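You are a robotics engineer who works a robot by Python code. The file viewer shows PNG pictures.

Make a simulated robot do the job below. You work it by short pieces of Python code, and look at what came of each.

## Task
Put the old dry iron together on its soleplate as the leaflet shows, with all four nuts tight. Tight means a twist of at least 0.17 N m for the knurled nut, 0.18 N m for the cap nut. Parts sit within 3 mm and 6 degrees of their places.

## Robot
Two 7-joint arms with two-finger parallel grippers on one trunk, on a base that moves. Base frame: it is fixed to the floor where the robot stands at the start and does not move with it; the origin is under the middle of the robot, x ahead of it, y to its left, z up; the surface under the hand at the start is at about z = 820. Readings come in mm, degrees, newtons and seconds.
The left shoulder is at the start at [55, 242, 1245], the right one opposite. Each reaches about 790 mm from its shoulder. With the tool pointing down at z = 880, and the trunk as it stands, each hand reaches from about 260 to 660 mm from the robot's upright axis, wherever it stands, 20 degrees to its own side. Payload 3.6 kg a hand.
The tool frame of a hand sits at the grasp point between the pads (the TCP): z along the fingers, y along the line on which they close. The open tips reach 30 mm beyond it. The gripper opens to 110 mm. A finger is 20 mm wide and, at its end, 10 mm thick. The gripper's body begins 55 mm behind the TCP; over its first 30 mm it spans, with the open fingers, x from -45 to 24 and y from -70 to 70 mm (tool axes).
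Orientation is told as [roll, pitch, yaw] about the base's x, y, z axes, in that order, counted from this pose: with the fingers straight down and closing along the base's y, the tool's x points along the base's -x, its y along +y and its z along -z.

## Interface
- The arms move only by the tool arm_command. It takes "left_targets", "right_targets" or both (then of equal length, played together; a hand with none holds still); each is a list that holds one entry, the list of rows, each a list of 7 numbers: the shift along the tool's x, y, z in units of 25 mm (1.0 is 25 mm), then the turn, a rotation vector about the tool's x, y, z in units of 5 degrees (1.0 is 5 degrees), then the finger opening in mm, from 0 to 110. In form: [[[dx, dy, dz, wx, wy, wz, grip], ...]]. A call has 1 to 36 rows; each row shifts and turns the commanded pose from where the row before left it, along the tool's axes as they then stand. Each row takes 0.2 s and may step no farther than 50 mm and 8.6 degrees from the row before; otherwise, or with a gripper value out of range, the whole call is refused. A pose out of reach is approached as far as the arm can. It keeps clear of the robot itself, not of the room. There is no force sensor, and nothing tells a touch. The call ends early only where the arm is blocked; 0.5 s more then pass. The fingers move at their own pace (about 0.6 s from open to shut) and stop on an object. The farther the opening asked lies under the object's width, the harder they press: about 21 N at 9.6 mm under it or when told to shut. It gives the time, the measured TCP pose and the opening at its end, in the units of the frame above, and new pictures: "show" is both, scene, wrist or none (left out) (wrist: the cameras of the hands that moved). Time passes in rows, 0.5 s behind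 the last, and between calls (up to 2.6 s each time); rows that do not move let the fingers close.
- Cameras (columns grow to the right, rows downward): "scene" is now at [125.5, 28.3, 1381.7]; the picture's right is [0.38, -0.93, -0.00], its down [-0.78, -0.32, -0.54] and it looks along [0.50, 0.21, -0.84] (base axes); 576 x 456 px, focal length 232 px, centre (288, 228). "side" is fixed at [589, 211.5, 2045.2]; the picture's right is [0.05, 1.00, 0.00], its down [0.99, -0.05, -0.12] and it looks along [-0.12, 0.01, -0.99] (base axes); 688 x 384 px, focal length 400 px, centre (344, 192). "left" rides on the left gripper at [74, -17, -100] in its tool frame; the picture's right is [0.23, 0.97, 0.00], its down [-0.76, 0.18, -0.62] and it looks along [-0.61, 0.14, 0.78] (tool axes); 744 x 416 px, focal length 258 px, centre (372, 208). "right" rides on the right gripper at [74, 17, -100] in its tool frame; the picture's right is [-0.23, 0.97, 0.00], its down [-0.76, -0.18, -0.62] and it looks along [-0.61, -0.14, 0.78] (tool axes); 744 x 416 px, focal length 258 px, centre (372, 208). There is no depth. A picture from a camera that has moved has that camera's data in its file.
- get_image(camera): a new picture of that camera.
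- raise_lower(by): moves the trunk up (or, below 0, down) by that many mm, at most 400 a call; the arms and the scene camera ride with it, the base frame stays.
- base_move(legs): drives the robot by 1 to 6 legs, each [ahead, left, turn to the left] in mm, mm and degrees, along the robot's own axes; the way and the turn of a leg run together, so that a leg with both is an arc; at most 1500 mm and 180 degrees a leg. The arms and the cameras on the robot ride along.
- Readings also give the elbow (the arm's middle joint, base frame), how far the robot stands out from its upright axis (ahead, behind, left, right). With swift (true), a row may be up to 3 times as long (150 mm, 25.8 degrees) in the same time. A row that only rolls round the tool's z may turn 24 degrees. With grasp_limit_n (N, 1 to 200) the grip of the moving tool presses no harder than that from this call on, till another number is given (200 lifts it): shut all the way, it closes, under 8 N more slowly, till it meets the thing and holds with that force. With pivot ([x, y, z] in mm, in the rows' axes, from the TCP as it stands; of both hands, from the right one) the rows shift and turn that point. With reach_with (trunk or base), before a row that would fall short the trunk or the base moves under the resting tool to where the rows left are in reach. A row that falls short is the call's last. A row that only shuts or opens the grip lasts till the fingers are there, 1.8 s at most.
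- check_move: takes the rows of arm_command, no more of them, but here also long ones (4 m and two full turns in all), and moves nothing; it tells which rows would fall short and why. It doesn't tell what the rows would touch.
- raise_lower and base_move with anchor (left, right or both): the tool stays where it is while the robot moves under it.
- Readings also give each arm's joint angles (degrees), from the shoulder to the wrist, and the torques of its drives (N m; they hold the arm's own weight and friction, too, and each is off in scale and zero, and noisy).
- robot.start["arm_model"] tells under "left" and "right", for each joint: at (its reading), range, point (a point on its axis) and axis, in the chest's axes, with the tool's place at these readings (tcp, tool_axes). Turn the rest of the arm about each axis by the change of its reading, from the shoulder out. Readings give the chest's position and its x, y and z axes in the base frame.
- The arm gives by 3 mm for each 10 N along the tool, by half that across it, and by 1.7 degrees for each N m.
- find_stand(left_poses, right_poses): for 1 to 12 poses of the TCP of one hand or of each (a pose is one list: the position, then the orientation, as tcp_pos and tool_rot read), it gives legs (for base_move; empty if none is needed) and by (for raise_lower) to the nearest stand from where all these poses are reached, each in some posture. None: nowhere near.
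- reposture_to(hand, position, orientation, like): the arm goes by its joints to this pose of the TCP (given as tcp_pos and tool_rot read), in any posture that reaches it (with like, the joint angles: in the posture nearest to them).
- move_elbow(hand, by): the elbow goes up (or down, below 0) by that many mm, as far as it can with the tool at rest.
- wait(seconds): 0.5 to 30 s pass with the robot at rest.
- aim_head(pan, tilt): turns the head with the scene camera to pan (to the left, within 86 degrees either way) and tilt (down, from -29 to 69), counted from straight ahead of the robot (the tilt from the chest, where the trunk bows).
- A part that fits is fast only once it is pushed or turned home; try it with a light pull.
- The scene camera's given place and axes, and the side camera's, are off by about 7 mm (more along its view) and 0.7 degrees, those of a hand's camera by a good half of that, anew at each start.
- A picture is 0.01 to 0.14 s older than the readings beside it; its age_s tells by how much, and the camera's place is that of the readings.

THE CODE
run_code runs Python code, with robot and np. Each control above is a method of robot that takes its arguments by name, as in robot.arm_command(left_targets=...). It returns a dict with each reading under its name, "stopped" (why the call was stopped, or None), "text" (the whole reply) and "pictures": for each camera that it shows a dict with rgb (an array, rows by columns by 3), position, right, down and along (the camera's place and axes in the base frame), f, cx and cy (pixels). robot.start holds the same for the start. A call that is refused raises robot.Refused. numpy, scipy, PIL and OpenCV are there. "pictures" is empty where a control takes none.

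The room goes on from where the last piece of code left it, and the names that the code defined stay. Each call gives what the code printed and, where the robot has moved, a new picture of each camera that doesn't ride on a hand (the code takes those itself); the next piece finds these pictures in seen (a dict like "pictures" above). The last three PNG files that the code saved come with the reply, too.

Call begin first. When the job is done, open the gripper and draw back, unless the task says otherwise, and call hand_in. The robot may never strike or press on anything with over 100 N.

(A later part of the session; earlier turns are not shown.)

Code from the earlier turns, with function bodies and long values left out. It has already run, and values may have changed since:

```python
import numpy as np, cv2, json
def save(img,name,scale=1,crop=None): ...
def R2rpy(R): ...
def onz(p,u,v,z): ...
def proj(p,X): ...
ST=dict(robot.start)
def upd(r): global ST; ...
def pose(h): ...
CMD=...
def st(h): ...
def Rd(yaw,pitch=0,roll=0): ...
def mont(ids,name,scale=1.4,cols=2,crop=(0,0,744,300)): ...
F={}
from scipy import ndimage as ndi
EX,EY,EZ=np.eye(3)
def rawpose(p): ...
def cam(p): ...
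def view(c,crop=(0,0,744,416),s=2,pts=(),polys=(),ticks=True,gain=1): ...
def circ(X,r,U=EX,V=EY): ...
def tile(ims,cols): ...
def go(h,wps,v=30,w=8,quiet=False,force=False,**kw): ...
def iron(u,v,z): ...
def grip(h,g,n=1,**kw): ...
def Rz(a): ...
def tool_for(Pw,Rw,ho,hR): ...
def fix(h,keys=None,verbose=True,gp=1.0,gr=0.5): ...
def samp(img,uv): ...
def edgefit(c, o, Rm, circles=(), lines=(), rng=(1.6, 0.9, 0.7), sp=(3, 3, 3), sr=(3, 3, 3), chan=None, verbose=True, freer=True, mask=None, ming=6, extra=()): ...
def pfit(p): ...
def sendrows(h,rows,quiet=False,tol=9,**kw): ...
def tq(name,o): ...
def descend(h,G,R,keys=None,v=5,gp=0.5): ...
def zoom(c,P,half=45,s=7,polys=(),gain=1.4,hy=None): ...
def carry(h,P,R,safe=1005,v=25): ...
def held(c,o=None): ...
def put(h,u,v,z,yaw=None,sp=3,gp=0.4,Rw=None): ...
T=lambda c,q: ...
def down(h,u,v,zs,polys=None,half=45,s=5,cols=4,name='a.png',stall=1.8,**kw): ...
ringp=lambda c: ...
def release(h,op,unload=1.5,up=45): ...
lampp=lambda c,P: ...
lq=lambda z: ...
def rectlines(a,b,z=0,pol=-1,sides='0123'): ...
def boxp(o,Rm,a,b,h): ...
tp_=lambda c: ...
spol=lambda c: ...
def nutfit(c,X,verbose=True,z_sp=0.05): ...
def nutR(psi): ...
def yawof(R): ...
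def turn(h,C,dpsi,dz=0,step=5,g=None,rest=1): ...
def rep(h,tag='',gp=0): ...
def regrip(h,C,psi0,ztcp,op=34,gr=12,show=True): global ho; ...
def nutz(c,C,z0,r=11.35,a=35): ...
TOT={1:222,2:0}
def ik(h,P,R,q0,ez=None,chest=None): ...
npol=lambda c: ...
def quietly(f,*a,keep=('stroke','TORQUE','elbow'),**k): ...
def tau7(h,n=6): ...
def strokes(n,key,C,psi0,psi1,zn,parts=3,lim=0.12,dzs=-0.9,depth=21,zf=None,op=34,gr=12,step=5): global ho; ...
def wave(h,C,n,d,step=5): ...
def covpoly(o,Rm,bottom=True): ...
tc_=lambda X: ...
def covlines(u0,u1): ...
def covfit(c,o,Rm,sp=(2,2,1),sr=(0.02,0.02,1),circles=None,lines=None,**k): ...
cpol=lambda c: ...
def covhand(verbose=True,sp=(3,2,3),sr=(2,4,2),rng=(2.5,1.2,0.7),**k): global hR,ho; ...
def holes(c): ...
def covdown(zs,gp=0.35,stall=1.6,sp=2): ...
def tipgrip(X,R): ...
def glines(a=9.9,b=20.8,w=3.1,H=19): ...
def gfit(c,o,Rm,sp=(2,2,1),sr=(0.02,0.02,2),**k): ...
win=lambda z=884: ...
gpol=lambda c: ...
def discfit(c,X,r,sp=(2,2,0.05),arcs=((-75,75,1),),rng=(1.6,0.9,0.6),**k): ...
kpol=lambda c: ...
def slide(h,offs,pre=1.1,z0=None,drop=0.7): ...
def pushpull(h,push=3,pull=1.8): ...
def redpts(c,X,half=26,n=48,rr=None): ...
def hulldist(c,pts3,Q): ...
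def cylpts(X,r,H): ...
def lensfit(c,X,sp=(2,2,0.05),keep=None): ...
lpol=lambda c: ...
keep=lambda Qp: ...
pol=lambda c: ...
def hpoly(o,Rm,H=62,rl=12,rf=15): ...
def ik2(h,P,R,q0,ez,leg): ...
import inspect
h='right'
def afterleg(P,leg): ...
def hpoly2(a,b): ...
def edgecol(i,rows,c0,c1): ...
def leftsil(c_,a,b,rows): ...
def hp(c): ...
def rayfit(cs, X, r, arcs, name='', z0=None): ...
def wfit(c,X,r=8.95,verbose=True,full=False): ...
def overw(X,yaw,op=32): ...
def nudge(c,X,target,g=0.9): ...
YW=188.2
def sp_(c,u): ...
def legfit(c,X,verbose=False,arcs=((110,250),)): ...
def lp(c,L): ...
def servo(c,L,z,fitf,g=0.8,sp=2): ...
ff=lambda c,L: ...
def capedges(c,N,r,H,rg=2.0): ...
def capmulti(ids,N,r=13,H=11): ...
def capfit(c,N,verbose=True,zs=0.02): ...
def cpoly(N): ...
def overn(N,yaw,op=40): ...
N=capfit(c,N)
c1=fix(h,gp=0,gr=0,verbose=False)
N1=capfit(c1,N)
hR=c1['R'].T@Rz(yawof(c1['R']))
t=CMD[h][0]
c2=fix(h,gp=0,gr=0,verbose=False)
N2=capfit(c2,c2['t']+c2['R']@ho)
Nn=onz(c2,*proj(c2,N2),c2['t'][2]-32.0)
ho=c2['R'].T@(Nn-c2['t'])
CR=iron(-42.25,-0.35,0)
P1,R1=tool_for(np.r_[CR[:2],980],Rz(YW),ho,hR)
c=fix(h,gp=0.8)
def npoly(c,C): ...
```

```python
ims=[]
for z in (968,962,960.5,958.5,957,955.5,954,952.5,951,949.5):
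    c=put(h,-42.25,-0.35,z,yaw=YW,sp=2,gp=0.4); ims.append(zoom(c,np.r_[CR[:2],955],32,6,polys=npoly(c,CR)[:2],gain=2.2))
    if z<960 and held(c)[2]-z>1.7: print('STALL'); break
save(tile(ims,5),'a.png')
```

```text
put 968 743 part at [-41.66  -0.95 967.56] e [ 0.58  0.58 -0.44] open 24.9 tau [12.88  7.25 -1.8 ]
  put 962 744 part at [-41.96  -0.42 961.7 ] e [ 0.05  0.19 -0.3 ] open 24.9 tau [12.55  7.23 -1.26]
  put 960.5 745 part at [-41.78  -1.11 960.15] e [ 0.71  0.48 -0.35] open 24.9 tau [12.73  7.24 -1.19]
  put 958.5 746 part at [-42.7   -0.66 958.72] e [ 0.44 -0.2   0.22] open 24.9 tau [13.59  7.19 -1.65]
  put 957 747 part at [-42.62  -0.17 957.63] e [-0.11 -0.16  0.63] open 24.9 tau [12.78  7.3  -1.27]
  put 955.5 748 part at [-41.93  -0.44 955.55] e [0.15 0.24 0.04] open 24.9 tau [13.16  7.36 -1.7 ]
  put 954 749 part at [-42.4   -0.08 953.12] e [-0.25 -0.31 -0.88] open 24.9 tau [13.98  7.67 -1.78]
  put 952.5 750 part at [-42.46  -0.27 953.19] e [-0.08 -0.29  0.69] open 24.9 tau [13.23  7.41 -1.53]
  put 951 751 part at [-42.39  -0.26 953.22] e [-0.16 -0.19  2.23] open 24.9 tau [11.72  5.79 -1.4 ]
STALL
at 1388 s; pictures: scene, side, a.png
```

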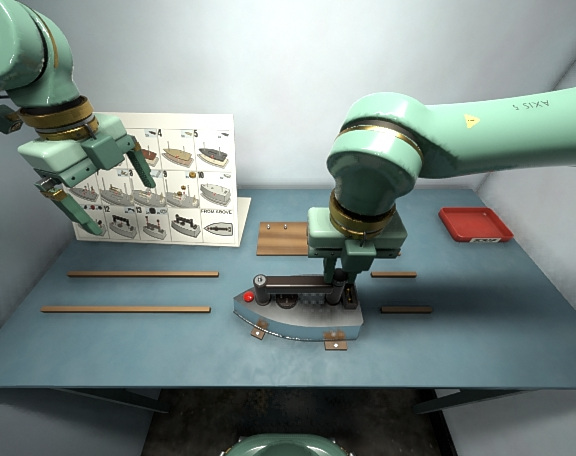

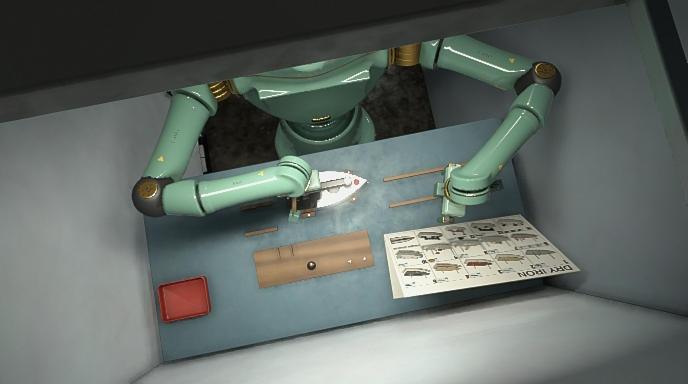

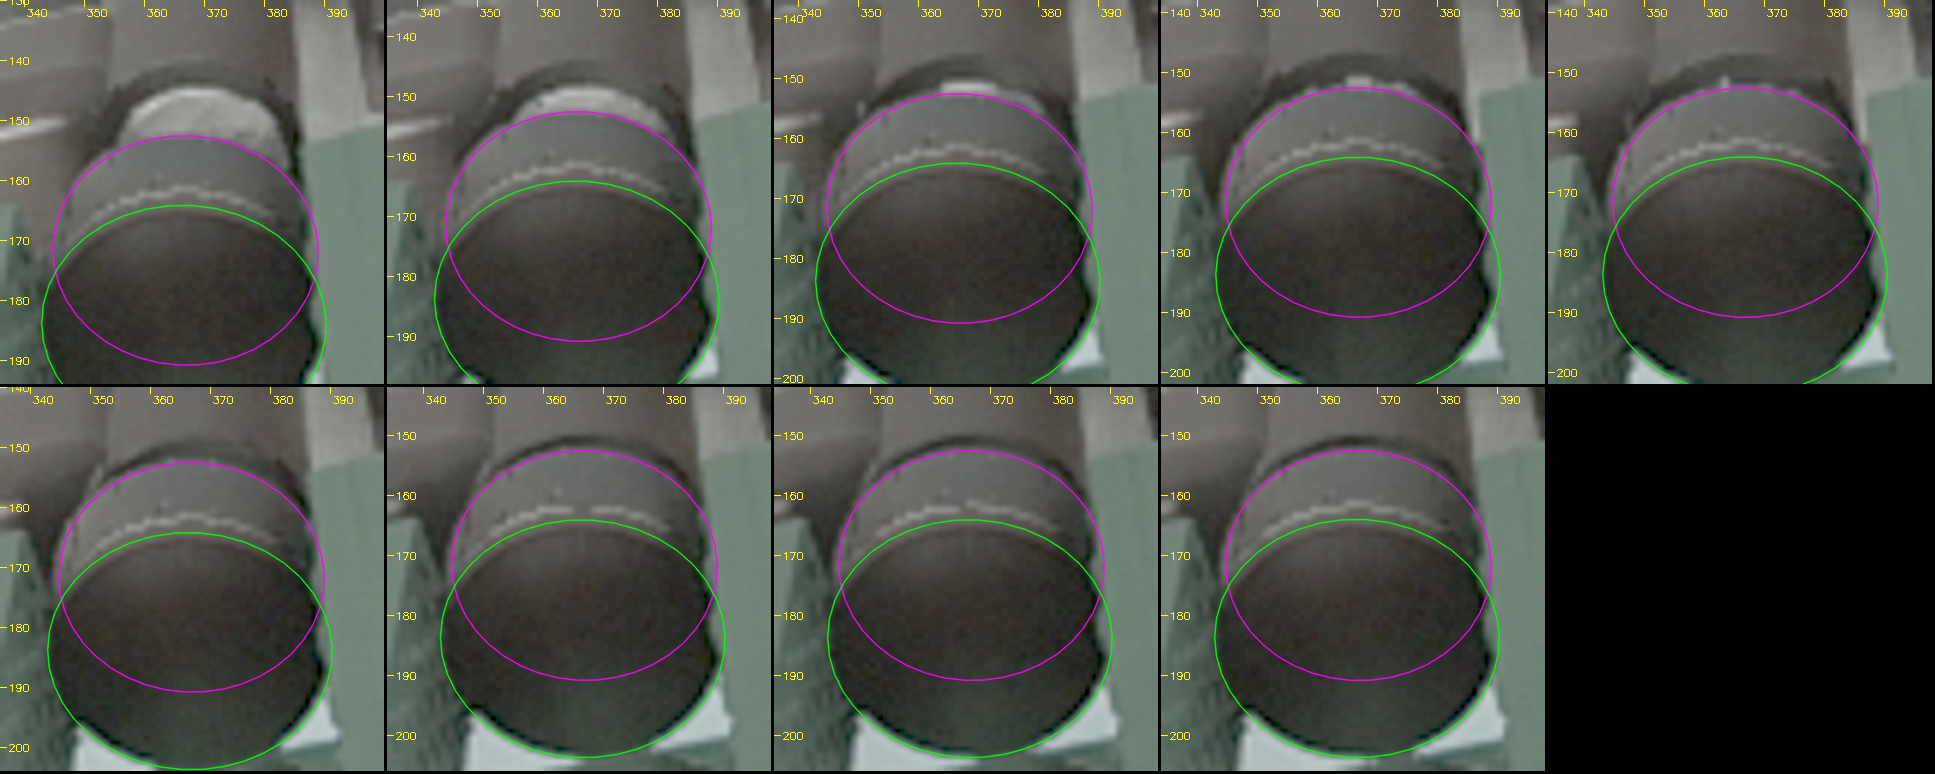

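```python
TOT['CR']=0
C=CR[:2].copy()
go(h,[(CMD[h][0]+[0,0,0.6],None,None)],quiet=True)
for d in (-32,-32,-32):
    turn(h,C,d,dz=-0.1,step=4,rest=0); TOT['CR']-=d; t7=ST[h+'_joint torques'][6]
    c=fix(h,gp=0,gr=0,verbose=False); print(TOT['CR'],held(c),'e',c['t']-CMD[h][0],'tau7',t7,ST[h+'_opening'],round(ST[h+'_joint angles'][6]))
c=pushpull(h,push=1.2,pull=1.8)
save(tile([zoom(c,np.r_[CR[:2],955],40,8,polys=npoly(c,CR)[:2],gain=2.0),zoom(c,np.r_[CR[:2],955],40,8,gain=2.0)],2),'a.png')
```

```text
32 [-42.13  -0.29 952.74] e [-0.16  0.15  1.24] tau7 -0.01 24.9 93
64 [-42.19  -0.64 952.79] e [0.18 0.09 1.39] tau7 -0.05 24.9 123
96 [-42.39  -0.37 953.71] e [-0.06 -0.06  2.41] tau7 0.0 24.9 153
  push part at [-42.37  -0.36 953.69] e [-0.08 -0.04  1.19] [12.16  6.14 -0.58] 24.9
  pull part at [-42.4   -0.44 953.83] e [ 0.01 -0.1  -1.68] [14.47  8.93 -0.9 ] 24.9
  push part at [-42.41  -0.57 954.04] e [ 0.16 -0.05  1.53] [13.61  7.16 -1.13] 24.9
  rest part at [-42.39  -0.47 953.78] e [ 0.06 -0.04  0.38] [12.94  7.33 -1.19] 24.9
at 1396 s; pictures: scene, side, a.png
```

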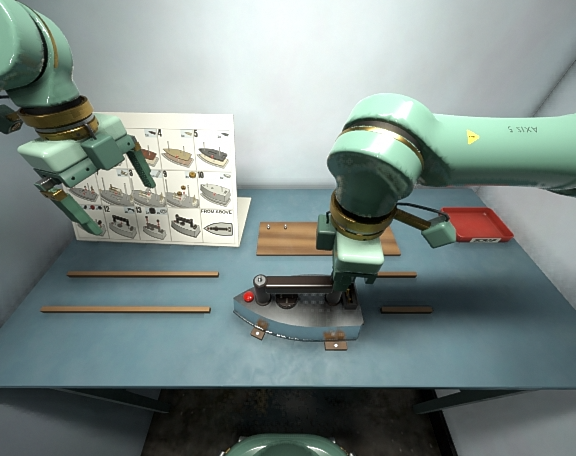

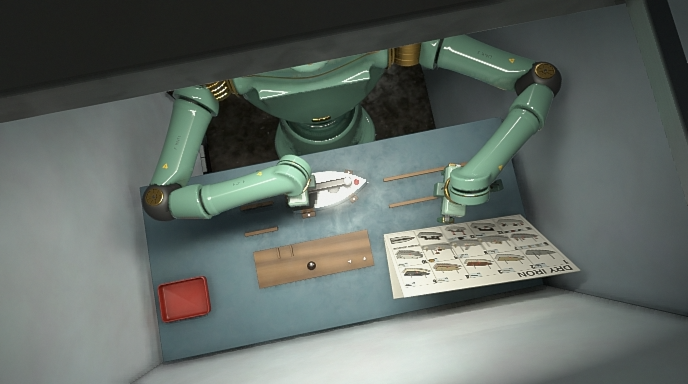

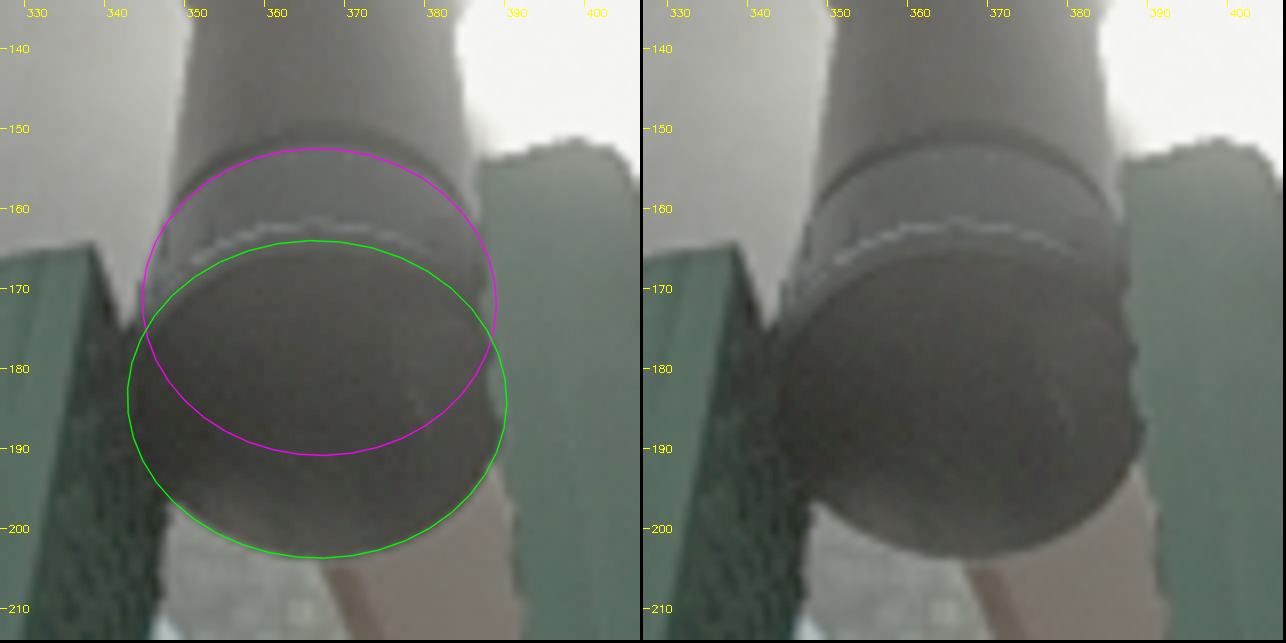

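```python
def capz(c,C,z0,a=35):
    v=np.r_[C[:2]]-c['position'][:2]; ang=np.radians(np.linspace(-a,a,15))+np.arctan2(v[1],v[0]); img=c['rgb'].astype(float).mean(2)
    zs=np.arange(z0-3,z0+3,0.05)
    P=np.array([C[0],C[1],12.7])+12.72*np.stack([np.cos(ang),np.sin(ang),0*ang],1)
    pr=samp(img,proj(c,P[:,None]+zs[None,:,None]*EZ)); g=np.abs(ndi.gaussian_filter1d(pr,5,axis=1,order=1,mode='nearest')).mean(0); return round(float(zs[g.argmax()]),2)
print(capz(cam(751),C,953),capz(c,C,953))
Z0={'CR':953.3}
def cstrokes(n,key,C,psi0=348,psi1=94,parts=4,lim=0.1,depth=30.8,op=40,gr=10,step=6,zmin=949.3):
    global ho
    for k in range(n):
        zn=max(zmin,Z0[key]-TOT[key]/360)
        c=regrip(h,C,psi0,zn+depth,op=op,gr=gr); z=capz(c,C,zn)
        ho=c['R'].T@(np.array([C[0],C[1],zn])-c['t']); taus=[];ops=[ST[h+'_opening']];lag=[]
        for i in range(parts):
            turn(h,C,(psi1-psi0)/parts,dz=-(psi0-psi1)/360/parts*(1.1 if zn>zmin+0.3 else 0.3),rest=0,step=step); TOT[key]+=(psi0-psi1)/parts; taus.append(ST[h+'_joint torques'][6]); ops.append(ST[h+'_opening']); lag.append(round(float((yawof(pose(h)[1])-yawof(CMD[h][1])+180)%360-180),2))
            if taus[-1]>lim: break
        c=fix(h,gp=0,gr=0,verbose=False)
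        print(f'stroke total {TOT[key]:.0f} pred {zn:.1f} z start {z} end {capz(c,C,zn)} tau7',taus,'op',ops,'lag',lag,'e',np.round(c['t']-CMD[h][0],1),'q7',round(ST[h+'_joint angles'][6]),'pic',c['id'])
        if taus[-1]>lim: print('TORQUE'); break
    return c
c=cstrokes(2,'CR',C)
mont([c['id']-1,c['id']],'a.png')
```

```text
953.4 953.85
   grip 40 -> 39.9
  regrip pic 762 off [ 0.47 -0.68 -0.28] tau7 -0.1
   grip 10 -> 24.9
stroke total 350 pred 953.0 z start 953.58 end 952.78 tau7 [0.0, -0.01, -0.01, -0.01] op [24.9, 24.9, 24.9, 24.9, 24.9] lag [0.5, 0.2, 0.2, 0.3] e [ 0.1 -0.2  0.5] q7 151 pic 763
   grip 40 -> 39.7
  regrip pic 765 off [-0.11 -0.02  0.04] tau7 -0.01
   grip 10 -> 25.2
stroke total 604 pred 952.3 z start 952.48 end 952.38 tau7 [-0.05, -0.01, -0.02, 0.0] op [25.2, 25.1, 25.1, 25.1, 25.1] lag [0.34, 0.24, 0.44, 0.34] e [0.5 0.1 1.4] q7 150 pic 766
at 1435 s; pictures: scene, side
```

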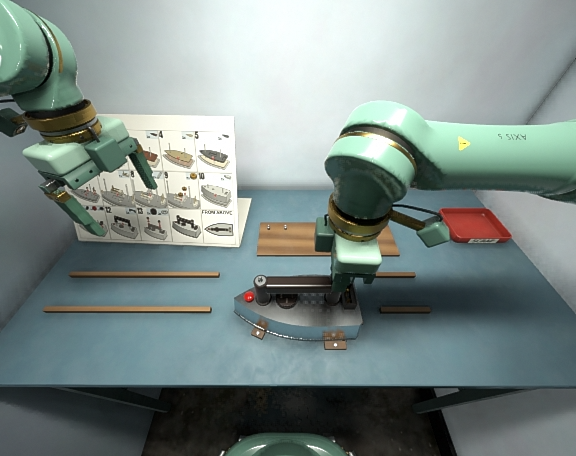

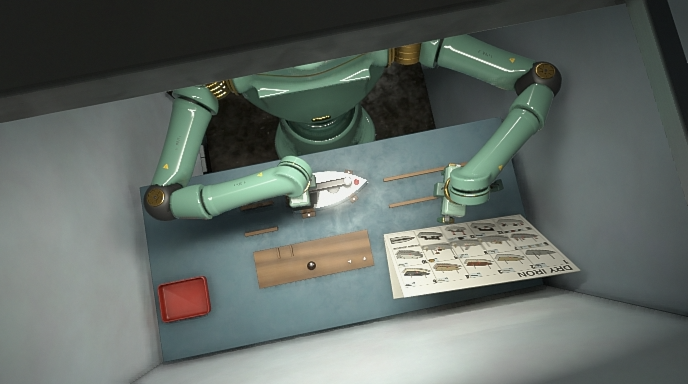

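```python
c=cstrokes(5,'CR',C,parts=6)
save(tile([zoom(cam(c['id']-1),np.r_[C,955],45,8,gain=2.0),zoom(c,np.r_[C,955],45,8,gain=2.0)],2),'a.png')
```

```text
grip 40 -> 40.2
  regrip pic 769 off [-0.35  0.54  1.01] tau7 -0.05
   grip 10 -> 24.8
stroke total 858 pred 951.6 z start 952.27 end 951.42 tau7 [-0.05, 0.0, -0.04, -0.01, -0.01, 0.0] op [24.8, 24.8, 24.8, 24.8, 24.8, 24.8, 24.8] lag [0.09, 0.13, 0.16, 0.19, 0.13, 0.06] e [0.8 0.1 0.9] q7 151 pic 770
   grip 40 -> 39.8
  regrip pic 773 off [ 0.19 -0.15  0.52] tau7 -0.05
   grip 10 -> 25.1
stroke total 1112 pred 950.9 z start 951.37 end 950.82 tau7 [0.0, -0.04, -0.01, -0.01, -0.09, 0.0] op [25.1, 25.1, 25.1, 25.1, 25.1, 25.1, 25.1] lag [0.09, 0.32, 0.35, 0.19, 0.52, 0.05] e [ 0.1 -0.6  0.4] q7 151 pic 774
   grip 40 -> 39.9
  regrip pic 777 off [-0.41 -0.33  0.16] tau7 -0.05
   grip 10 -> 24.9
stroke total 1366 pred 950.2 z start 950.36 end 950.16 tau7 [0.0, 0.0, 0.0, -0.02, -0.05, 0.04] op [24.9, 24.9, 24.9, 24.9, 24.9, 24.9, 24.9] lag [0.14, 0.07, 0.3, 0.04, 0.47, 0.4] e [0.2 0.1 1.3] q7 150 pic 778
   grip 40 -> 39.9
  regrip pic 780 off [-0.06 -0.1   2.51] tau7 -0.02
   grip 10 -> 24.7
stroke total 1451 pred 949.5 z start 950.46 end 949.76 tau7 [0.09, 0.15] op [24.7, 24.6, 24.6] lag [0.35, 0.48] e [ 0.  -0.1 -0.2] q7 -12 pic 781
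TORQUE
at 1511 s; pictures: scene, side, a.png
```

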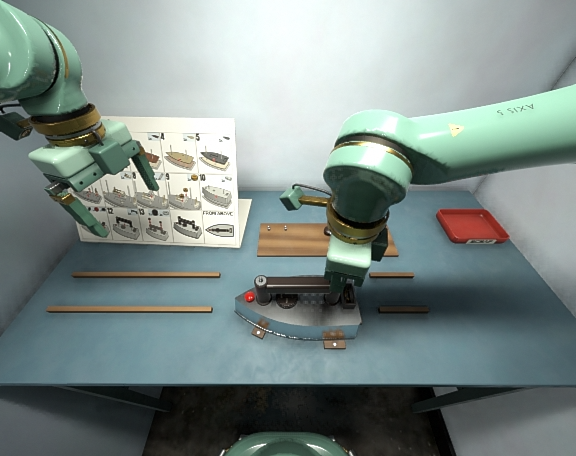

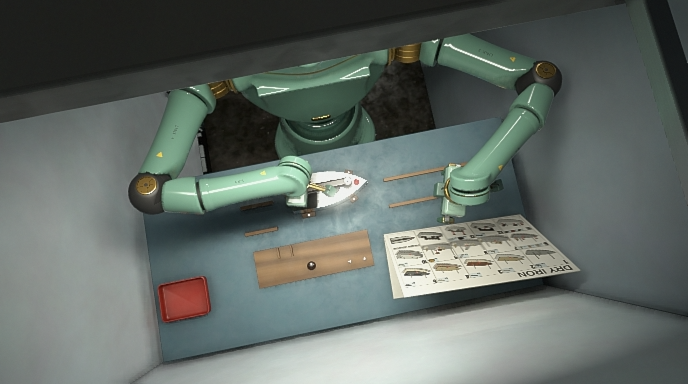

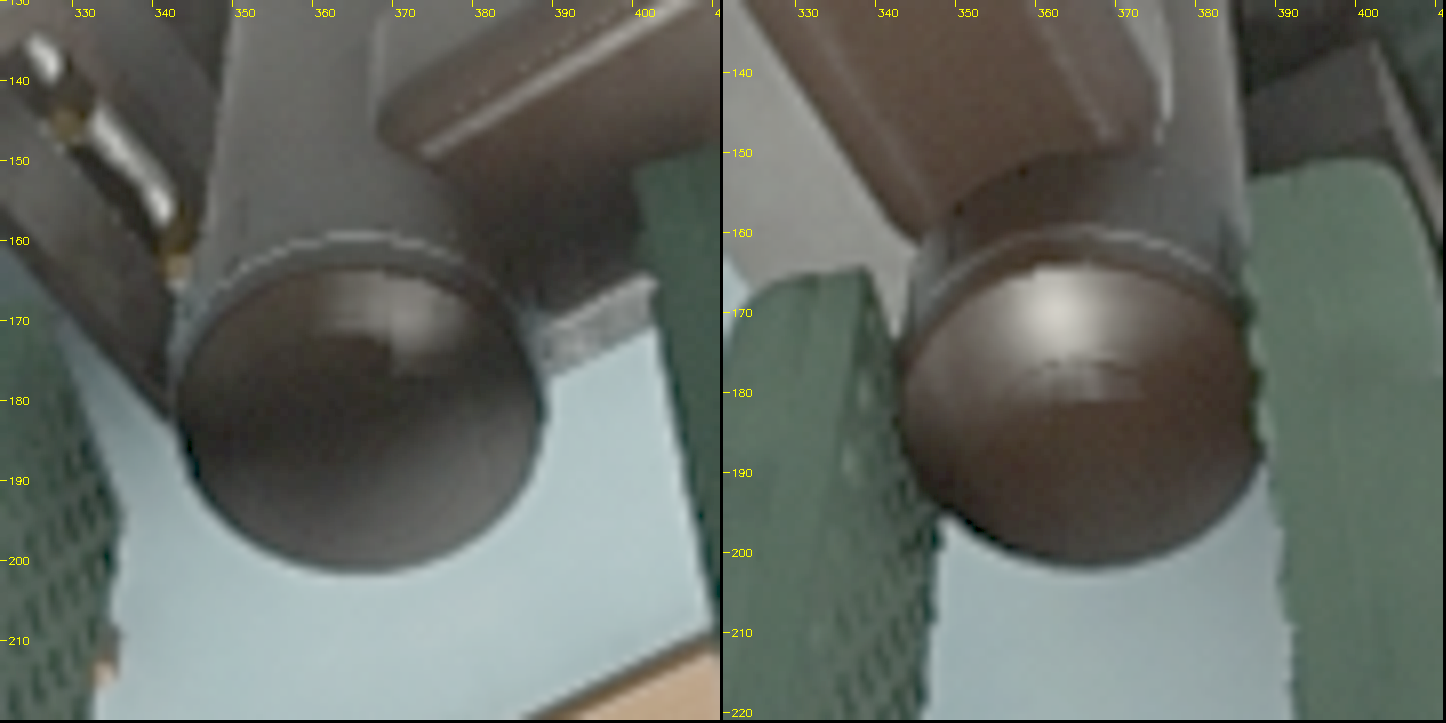

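```python
def fine(key,C,n,d=-10,step=5,stop=0.5):
    out=[]
    for i in range(n):
        if ST[h+'_joint angles'][6]>158: print('q7 limit'); break
        turn(h,C,d,dz=0,step=step,rest=0); TOT[key]-=d
        out.append((round(TOT[key]),ST[h+'_joint torques'][6],ST[h+'_opening'],round(float((yawof(pose(h)[1])-yawof(CMD[h][1])+180)%360-180),2)))
        if out[-1][1]>stop: break
    for o_ in out: print(o_)
    return out
LOG={}
LOG['CR']=fine('CR',C,16)
c=fix(h,gp=0,gr=0); st(h); print(capz(c,C,949.5))
```

```text
Traceback (most recent call last):
  File "code212", line 5, in fine
    turn(h,C,d,dz=0,step=step,rest=0); TOT[key]-=d
    ~~~~^^^^^^^^^^^^^^^^^^^^^^^^^^^^^
  File "code101", line 8, in turn
    go(h,wps,quiet=True,w=8.4)
    ~~^^^^^^^^^^^^^^^^^^^^^^^^
  File "code18", line 21, in go
    r=sendrows(h,rows,quiet,**kw)
  File "code62", line 17, in sendrows
    LOG.append(dict(h=h,cp=CMD[h][0].copy(),cR=CMD[h][1].copy(),mp=pose(h)[0],mR=pose(h)[1],q=np.array(ST[h+'_joint angles']),tau=np.array(ST[h+'_joint torques']),chest=np.array(ST['chest position']),cax=np.array(ST['chest axes']),t=ST['t']))
    ^^^^^^^^^^
AttributeError: 'dict' object has no attribute 'append'
at 1511 s; pictures: scene, side
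```

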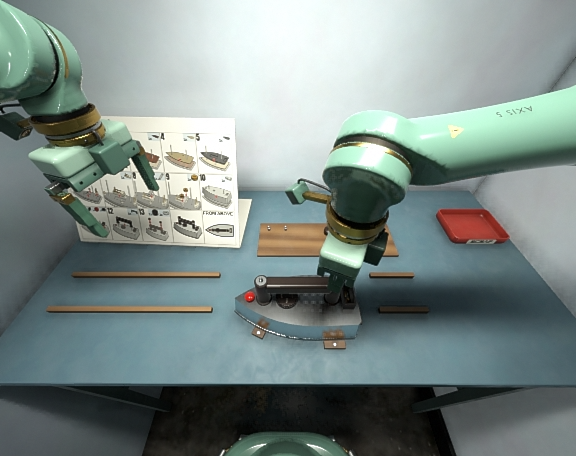

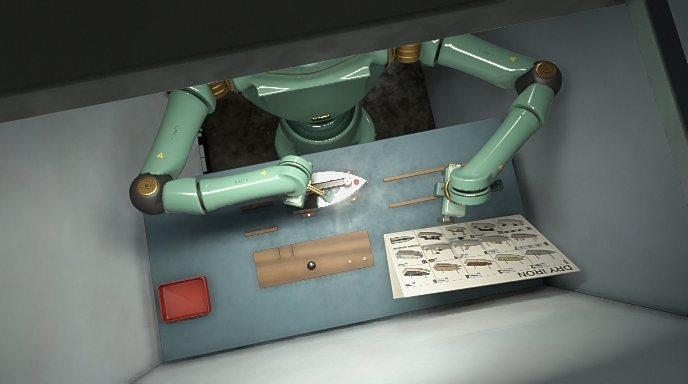

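```python
LOG=[]; TOT['CR']+=10
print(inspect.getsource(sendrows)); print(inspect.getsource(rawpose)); st(h)
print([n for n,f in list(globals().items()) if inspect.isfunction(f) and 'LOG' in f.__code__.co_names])
```

```text
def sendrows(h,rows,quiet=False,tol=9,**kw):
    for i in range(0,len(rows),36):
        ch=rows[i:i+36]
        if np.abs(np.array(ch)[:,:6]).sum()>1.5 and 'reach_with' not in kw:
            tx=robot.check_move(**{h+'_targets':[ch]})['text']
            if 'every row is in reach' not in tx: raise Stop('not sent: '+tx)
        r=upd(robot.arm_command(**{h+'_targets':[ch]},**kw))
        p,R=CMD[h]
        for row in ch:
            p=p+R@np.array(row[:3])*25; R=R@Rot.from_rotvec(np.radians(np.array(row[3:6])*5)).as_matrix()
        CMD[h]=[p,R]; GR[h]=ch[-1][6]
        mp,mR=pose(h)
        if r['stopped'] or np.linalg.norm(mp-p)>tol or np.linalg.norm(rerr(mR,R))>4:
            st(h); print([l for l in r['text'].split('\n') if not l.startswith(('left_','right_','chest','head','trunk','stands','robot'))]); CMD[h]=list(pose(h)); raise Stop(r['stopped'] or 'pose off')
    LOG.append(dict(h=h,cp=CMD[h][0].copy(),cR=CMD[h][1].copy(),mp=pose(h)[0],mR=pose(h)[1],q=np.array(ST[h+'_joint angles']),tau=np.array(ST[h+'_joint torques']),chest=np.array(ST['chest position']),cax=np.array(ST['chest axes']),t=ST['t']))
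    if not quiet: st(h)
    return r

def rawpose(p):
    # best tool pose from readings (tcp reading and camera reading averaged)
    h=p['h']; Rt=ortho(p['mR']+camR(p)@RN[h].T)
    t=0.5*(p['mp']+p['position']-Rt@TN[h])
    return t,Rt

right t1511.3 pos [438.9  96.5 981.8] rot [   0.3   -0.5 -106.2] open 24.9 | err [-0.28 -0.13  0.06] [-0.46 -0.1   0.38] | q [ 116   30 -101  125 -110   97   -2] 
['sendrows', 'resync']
at 1511 s; pictures: none, as the robot has not moved
```

```python
TL={}
TL['CR']=fine('CR',C,15)
c=fix(h,gp=0,gr=0); st(h); print(capz(c,C,949.5))
```

```text
(1471, 0.17, 25.1, 0.18)
(1481, 0.16, 25.1, 0.58)
(1491, -0.13, 25.0, 0.08)
(1501, 0.22, 25.0, 0.88)
(1511, 0.17, 25.3, 0.78)
(1521, 0.11, 25.2, 0.28)
(1531, 0.16, 24.7, 0.48)
(1541, 0.2, 24.8, 0.38)
(1551, 0.07, 25.2, 0.18)
(1561, -0.05, 24.9, 0.28)
(1571, 0.2, 25.2, 0.58)
(1581, 0.15, 25.1, 0.48)
(1591, 0.12, 25.1, 0.38)
(1601, 0.21, 24.7, 0.48)
(1611, 0.18, 25.0, 0.38)
  pic 782 feats [] 0 corr [0. 0. 0. 0. 0. 0.] med None | tool [438.92  95.72 982.23] [  0.42   0.09 103.85] vs cmd [-0.38 -0.85  0.49]
right t1523.4 pos [439.3  95.1 981.8] rot [  0.4   0.1 103.8] open 25.0 | err [-0.01 -1.48  0.06] [-0.26  0.28  0.38] | q [ 102   31  -86  125 -124  115  141] 
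950.85
at 1523 s; pictures: scene, side
```

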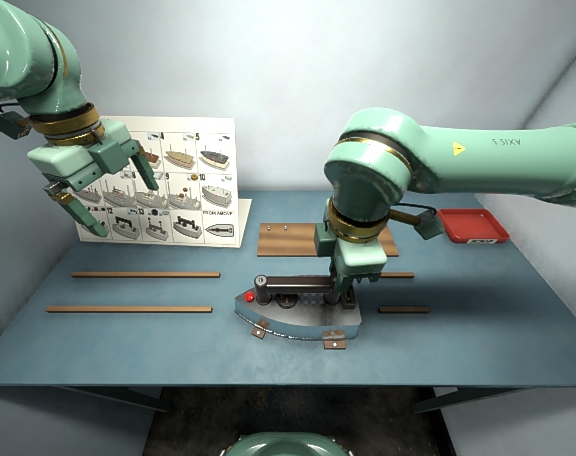

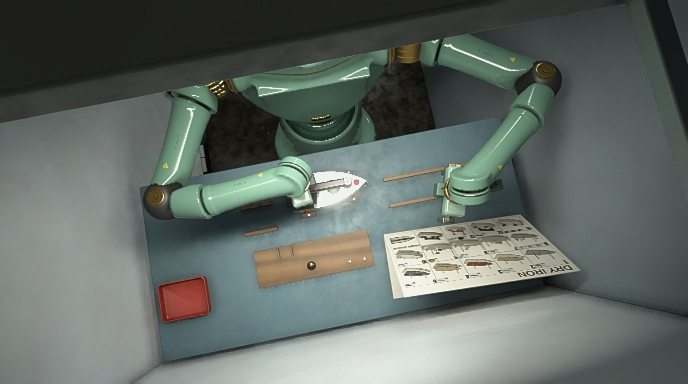

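```python
c=regrip(h,C,300,949.3+29.8,op=40,gr=0)
idle=[]
for i in range(3): idle.append(upd(robot.wait(seconds=0.5))[h+'_joint torques'][6])
print('idle',idle,capz(c,C,949.5))
TL['CR2']=fine('CR',C,24,d=-7,step=3.5)
c=fix(h,gp=0,gr=0); st(h); print(capz(c,C,949.5))
```

```text
grip 40 -> 40.1
  regrip pic 785 off [0.76 0.42 1.36] tau7 -0.07
   grip 0 -> 25.0
idle [-0.1, -0.07, -0.13] 951.4
(1618, 0.16, 25.0, 0.47)
(1625, 0.2, 24.9, 0.67)
(1632, 0.18, 25.1, 0.37)
(1639, 0.15, 25.2, 0.17)
(1646, 0.05, 25.1, 0.07)
(1653, 0.22, 24.7, 0.67)
(1660, 0.25, 24.7, 0.47)
(1667, 0.17, 25.2, 0.37)
(1674, 0.15, 25.3, 0.37)
(1681, 0.01, 24.9, 0.27)
(1688, 0.23, 24.8, 0.57)
(1695, 0.22, 25.1, 0.67)
(1702, 0.08, 25.1, 0.17)
(1709, 0.12, 25.1, -0.03)
(1716, 0.05, 24.9, -0.03)
(1723, 0.17, 25.0, 0.67)
(1730, 0.2, 25.0, 0.47)
(1737, 0.15, 25.1, 0.57)
(1744, 0.1, 25.0, 0.17)
(1751, 0.13, 24.8, 0.27)
(1758, 0.26, 25.1, 0.57)
(1765, 0.14, 25.1, 0.47)
(1772, 0.16, 25.2, 0.37)
(1779, 0.12, 25.2, 0.27)
  pic 786 feats ['S1', 'S4'] 0 corr [ 0.7   0.41 -0.84  0.01 -0.    0.01] med 0.07 | tool [440.02  96.15 978.27] [  0.11  -0.2  132.31] vs cmd [ 0.98 -0.26 -1.23]
right t1550.2 pos [439.6  95.5 978.8] rot [  0.1  -0.2 132.3] open 25.2 | err [ 0.56 -0.91 -0.71] [0.04 0.2  0.27] | q [ 105   31  -89  125 -120  110  115] 
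948.85
at 1550 s; pictures: scene, side
```

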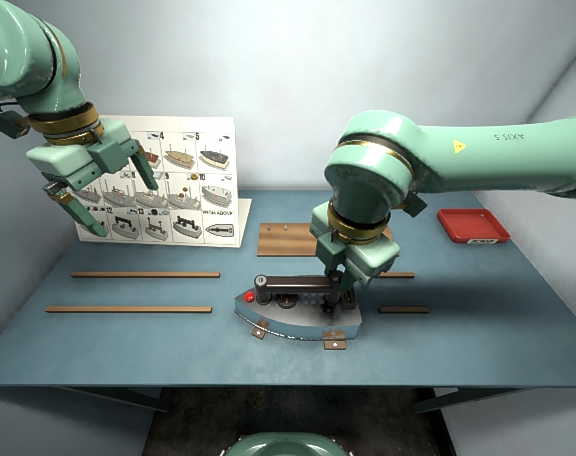

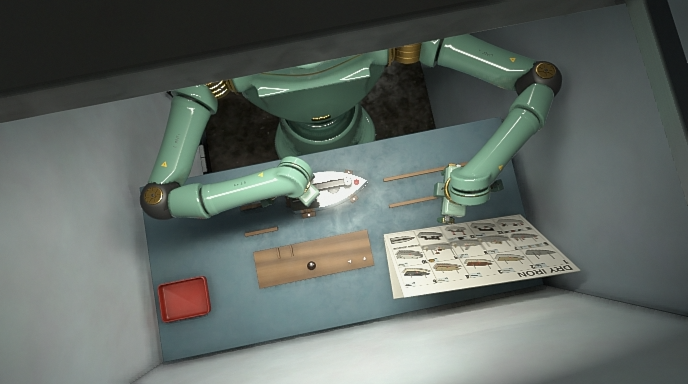

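```python
grip(h,40,2)
t=CMD[h][0]; go(h,[(t+[0,0,12],None,40,4),(t+[0,0,35],Rd(131),40,10),(None,None,40)],quiet=True); c=fix(h,gp=0.5)
i0=zoom(c,np.r_[C,955],45,7,gain=2,polys=cpoly(np.r_[C,949.3])); save(i0,'b.png')
c,N=overn(np.array([654.1,101.7,828.45]),131); st(h)
```

```text
grip 40 -> 39.8
  pic 787 feats ['S1', 'S4'] 0 corr [-0.59 -0.07 -0.62 -0.    0.01  0.  ] med 0.05 | tool [ 439.55   95.94 1013.21] [  0.14  -0.16 131.18] vs cmd [ 0.51 -0.48 -1.29]
  pic 788 feats ['S1', 'S4'] 0 corr [ 0.57  0.47 -0.67  0.   -0.01 -0.  ] med 0.01 | tool [655.38 101.07 880.81] [  0.06   0.03 130.77] vs cmd [ 1.28 -0.63  0.11]
   edgefit o [654.68 101.71 828.45] rpy [ -0.     0.   116.96] dr [0. 0.] n 40 / 40 med 0.159
  pic 789 feats ['S1'] 0 corr [ 0.27  0.21 -0.66  0.   -0.01 -0.  ] med 0.01 | tool [654.66 100.88 860.95] [ -0.01   0.06 130.77] vs cmd [-0.02 -0.84 -0.05]
   edgefit o [654.68 101.79 828.46] rpy [  0.    -0.   115.92] dr [0. 0.] n 40 / 40 med 0.243
   in tool [-0.71 -0.6  32.49]
right t1558.2 pos [653.9 100.3 861.8] rot [  0.    0.  130.8] open 39.8 | err [-0.77 -0.99  0.82] [ 0.01  0.02 -0.13] | q [  96   20  -97   71 -121   96   81]
at 1558 s; pictures: scene, side, b.png, a.png
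```

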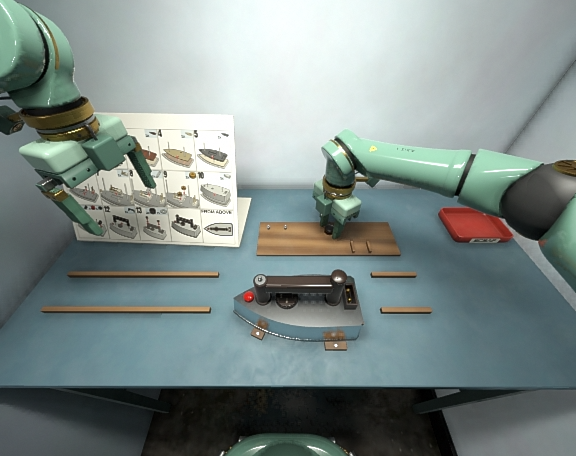

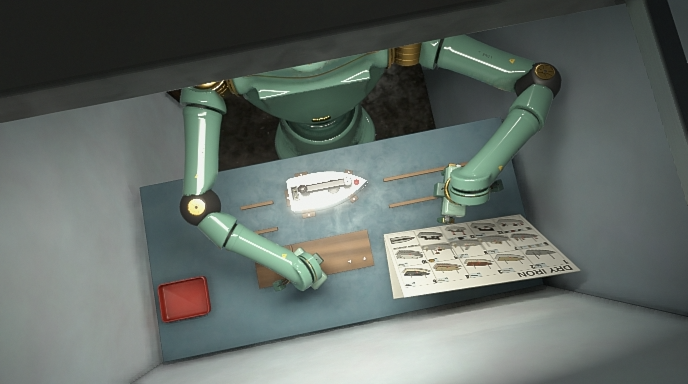

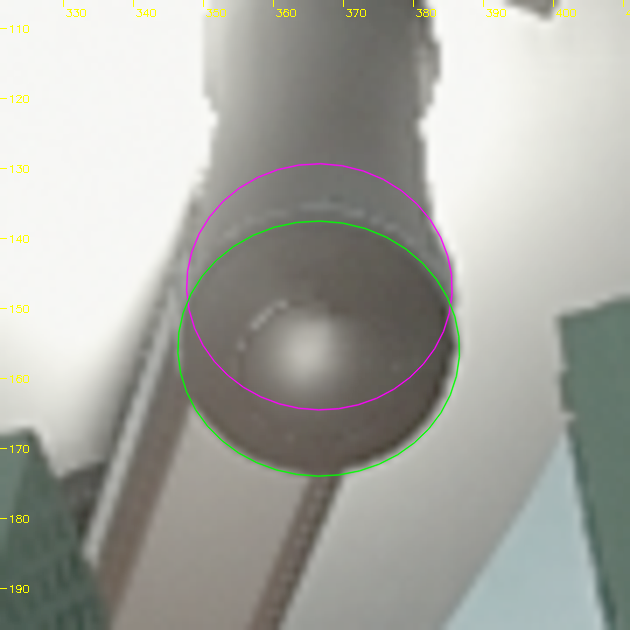

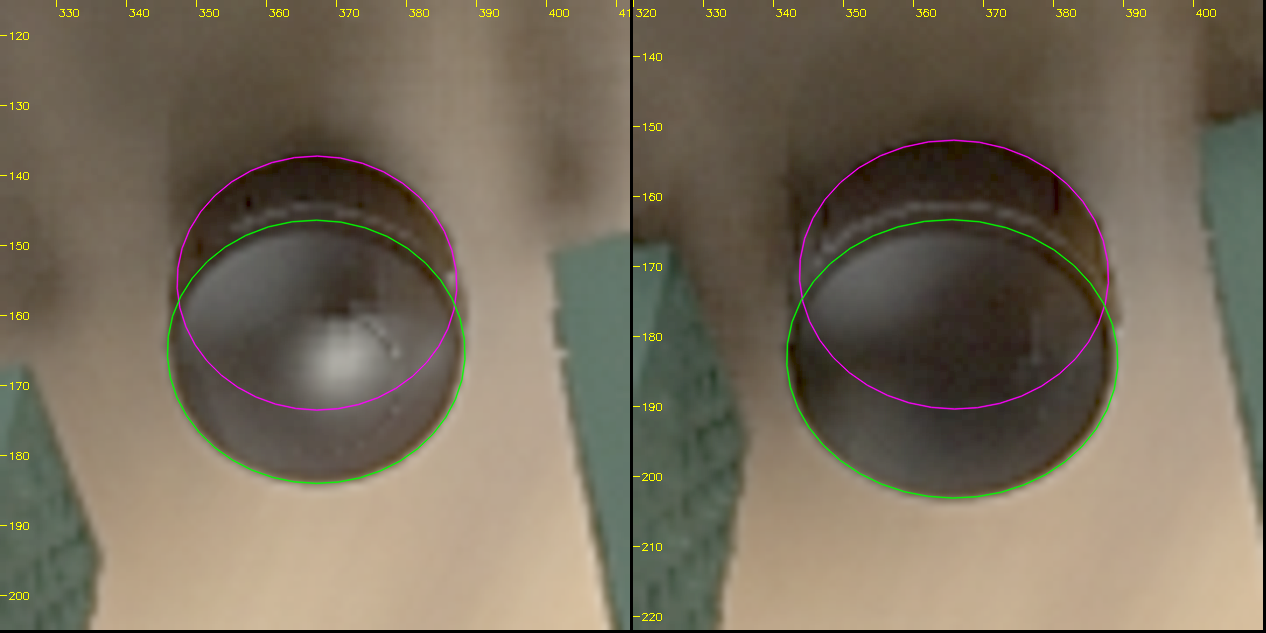

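```python
c=nudge(c,N,(0,0.1,31.8),g=0.7); N=capfit(c,N); zz=(c['R'].T@(N-c['t'])); print('in tool',zz)
grip(h,30,1); grip(h,12,3); c1=fix(h,gp=0,gr=0,verbose=False); N1=capfit(c1,N); ho=c1['R'].T@(N1-c1['t']); hR=c1['R'].T@Rz(yawof(c1['R'])); print('ho',ho,R2rpy(c1['R']))
dz_=(zz[2]+ho[2])/2
t=CMD[h][0]
go(h,[(t+[0,0,6],None,None,2),(t+[0,0,30],None,None,8),(None,None,None)],quiet=True); c2=fix(h,gp=0,gr=0,verbose=False)
N2=capfit(c2,c2['t']+c2['R']@ho); Nn=onz(c2,*proj(c2,N2),c2['t'][2]-dz_); ho=c2['R'].T@(Nn-c2['t']); print('ho',ho,ST[h+'_opening'])
i0=zoom(c2,N2+[0,0,6],35,9,polys=cpoly(N2),gain=2)
assert 23.5<ST[h+'_opening']<26.5
CF=iron(83.5,0.2,0)
P1,R1=tool_for(np.r_[CF[:2],982],Rz(YW),ho,hR)
go(h,[([630,120,960],None,None,15),([560,170,1030],Rd(150),None,20),([P1[0],P1[1],1030],R1,None,20),(P1,R1,None,6),(None,None,None)],quiet=True)
c=fix(h,gp=0.8); st(h)
save(tile([i0,zoom(c,np.r_[CF[:2],965],35,9,polys=npoly(c,CF),gain=2),zoom(c,np.r_[CF[:2],965],35,9,gain=2)],3),'a.png')
```

```text
edgefit o [653.2  101.54 828.46] rpy [ -0.    -0.   115.44] dr [0. 0.] n 40 / 40 med 0.195
in tool [ 0.49  0.57 31.16]
   grip 30 -> 29.9
   grip 12 -> 25.1
   edgefit o [653.39 101.81 828.46] rpy [  0.    -0.   116.62] dr [0. 0.] n 40 / 40 med 0.255
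ho [-0.14  0.06 31.15] [  0.03   0.02 130.8 ]
   edgefit o [655.34 102.25 859.66] rpy [ -0.    -0.   116.32] dr [0. 0.] n 40 / 40 med 0.12
ho [-0.18  0.03 31.15] 25.1
  pic 793 feats ['S3'] 0 corr [ 0.26 -0.42 -0.06 -0.01 -0.   -0.  ] med 0.02 | tool [ 420.88  221.53 1013.14] [   0.15    0.05 -171.95] vs cmd [ 0.01  0.49 -0.01]
right t1567.1 pos [ 420.8  222.1 1013. ] rot [   0.1    0.1 -171.9] open 25.1 | err [-0.08  0.67 -0.14] [ 0.   -0.07 -0.03] | q [ 114    6  -90  106 -111  107   66]
at 1567 s; pictures: scene, side, a.png
```

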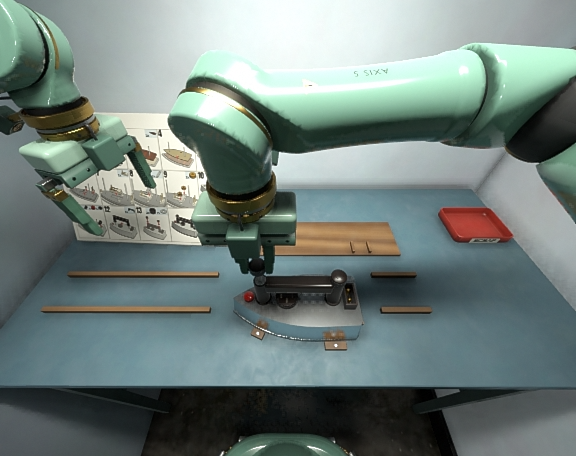

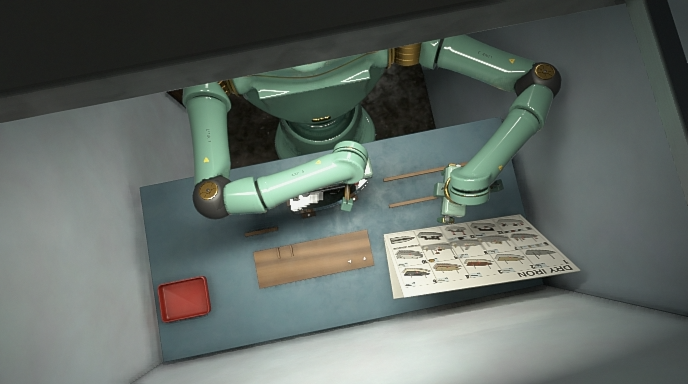

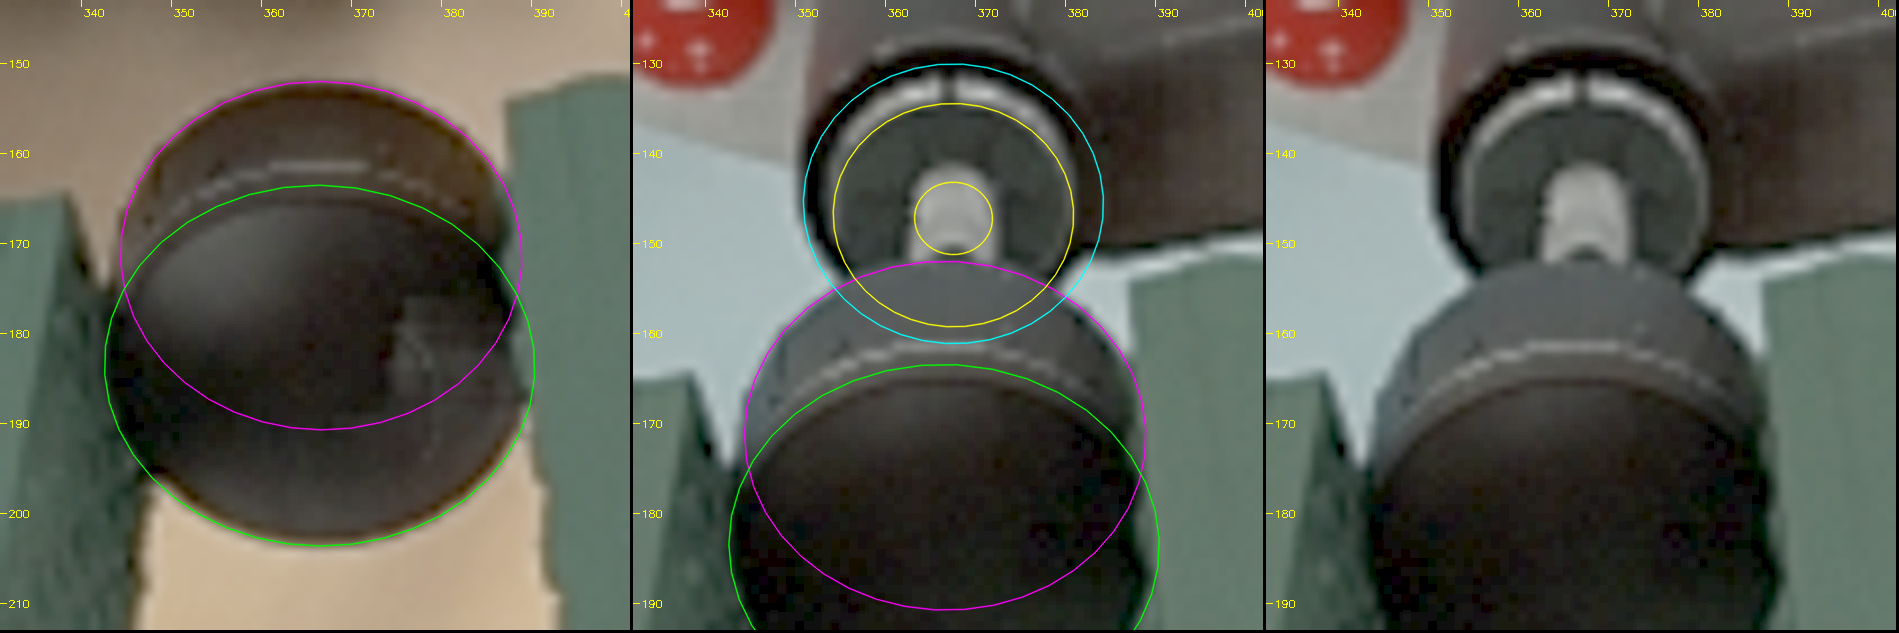

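```python
ca=cam(721); cb=c
def ov(c_): return [(circ(iron(110.5,0,886),8),(255,255,0)),(circ(F['S3'],4),(0,255,0)),(circ(iron(83.5,0.2,947.7),11.25),(0,255,255)),(circ(iron(-42.25,-0.35,947.7),11.7),(0,255,255)),(circ(iron(83.5,0.2,958.5),1.8),(255,0,255))]
save(tile([view(ca,(290,0,620,190),3,polys=ov(ca),gain=1.6),view(cb,(290,0,620,190),3,polys=ov(cb),gain=1.6)],2),'a.png')
save(tile([view(ca,(300,30,400,170),6,polys=ov(ca),gain=1.6),view(cb,(300,30,400,170),6,polys=ov(cb),gain=1.6)],2),'b.png')
print(ca['t'],cb['t'])
```

```text
[ 420.69  222.6  1007.79] [ 420.88  221.53 1013.14]
at 1567 s; pictures: a.png, b.png
```

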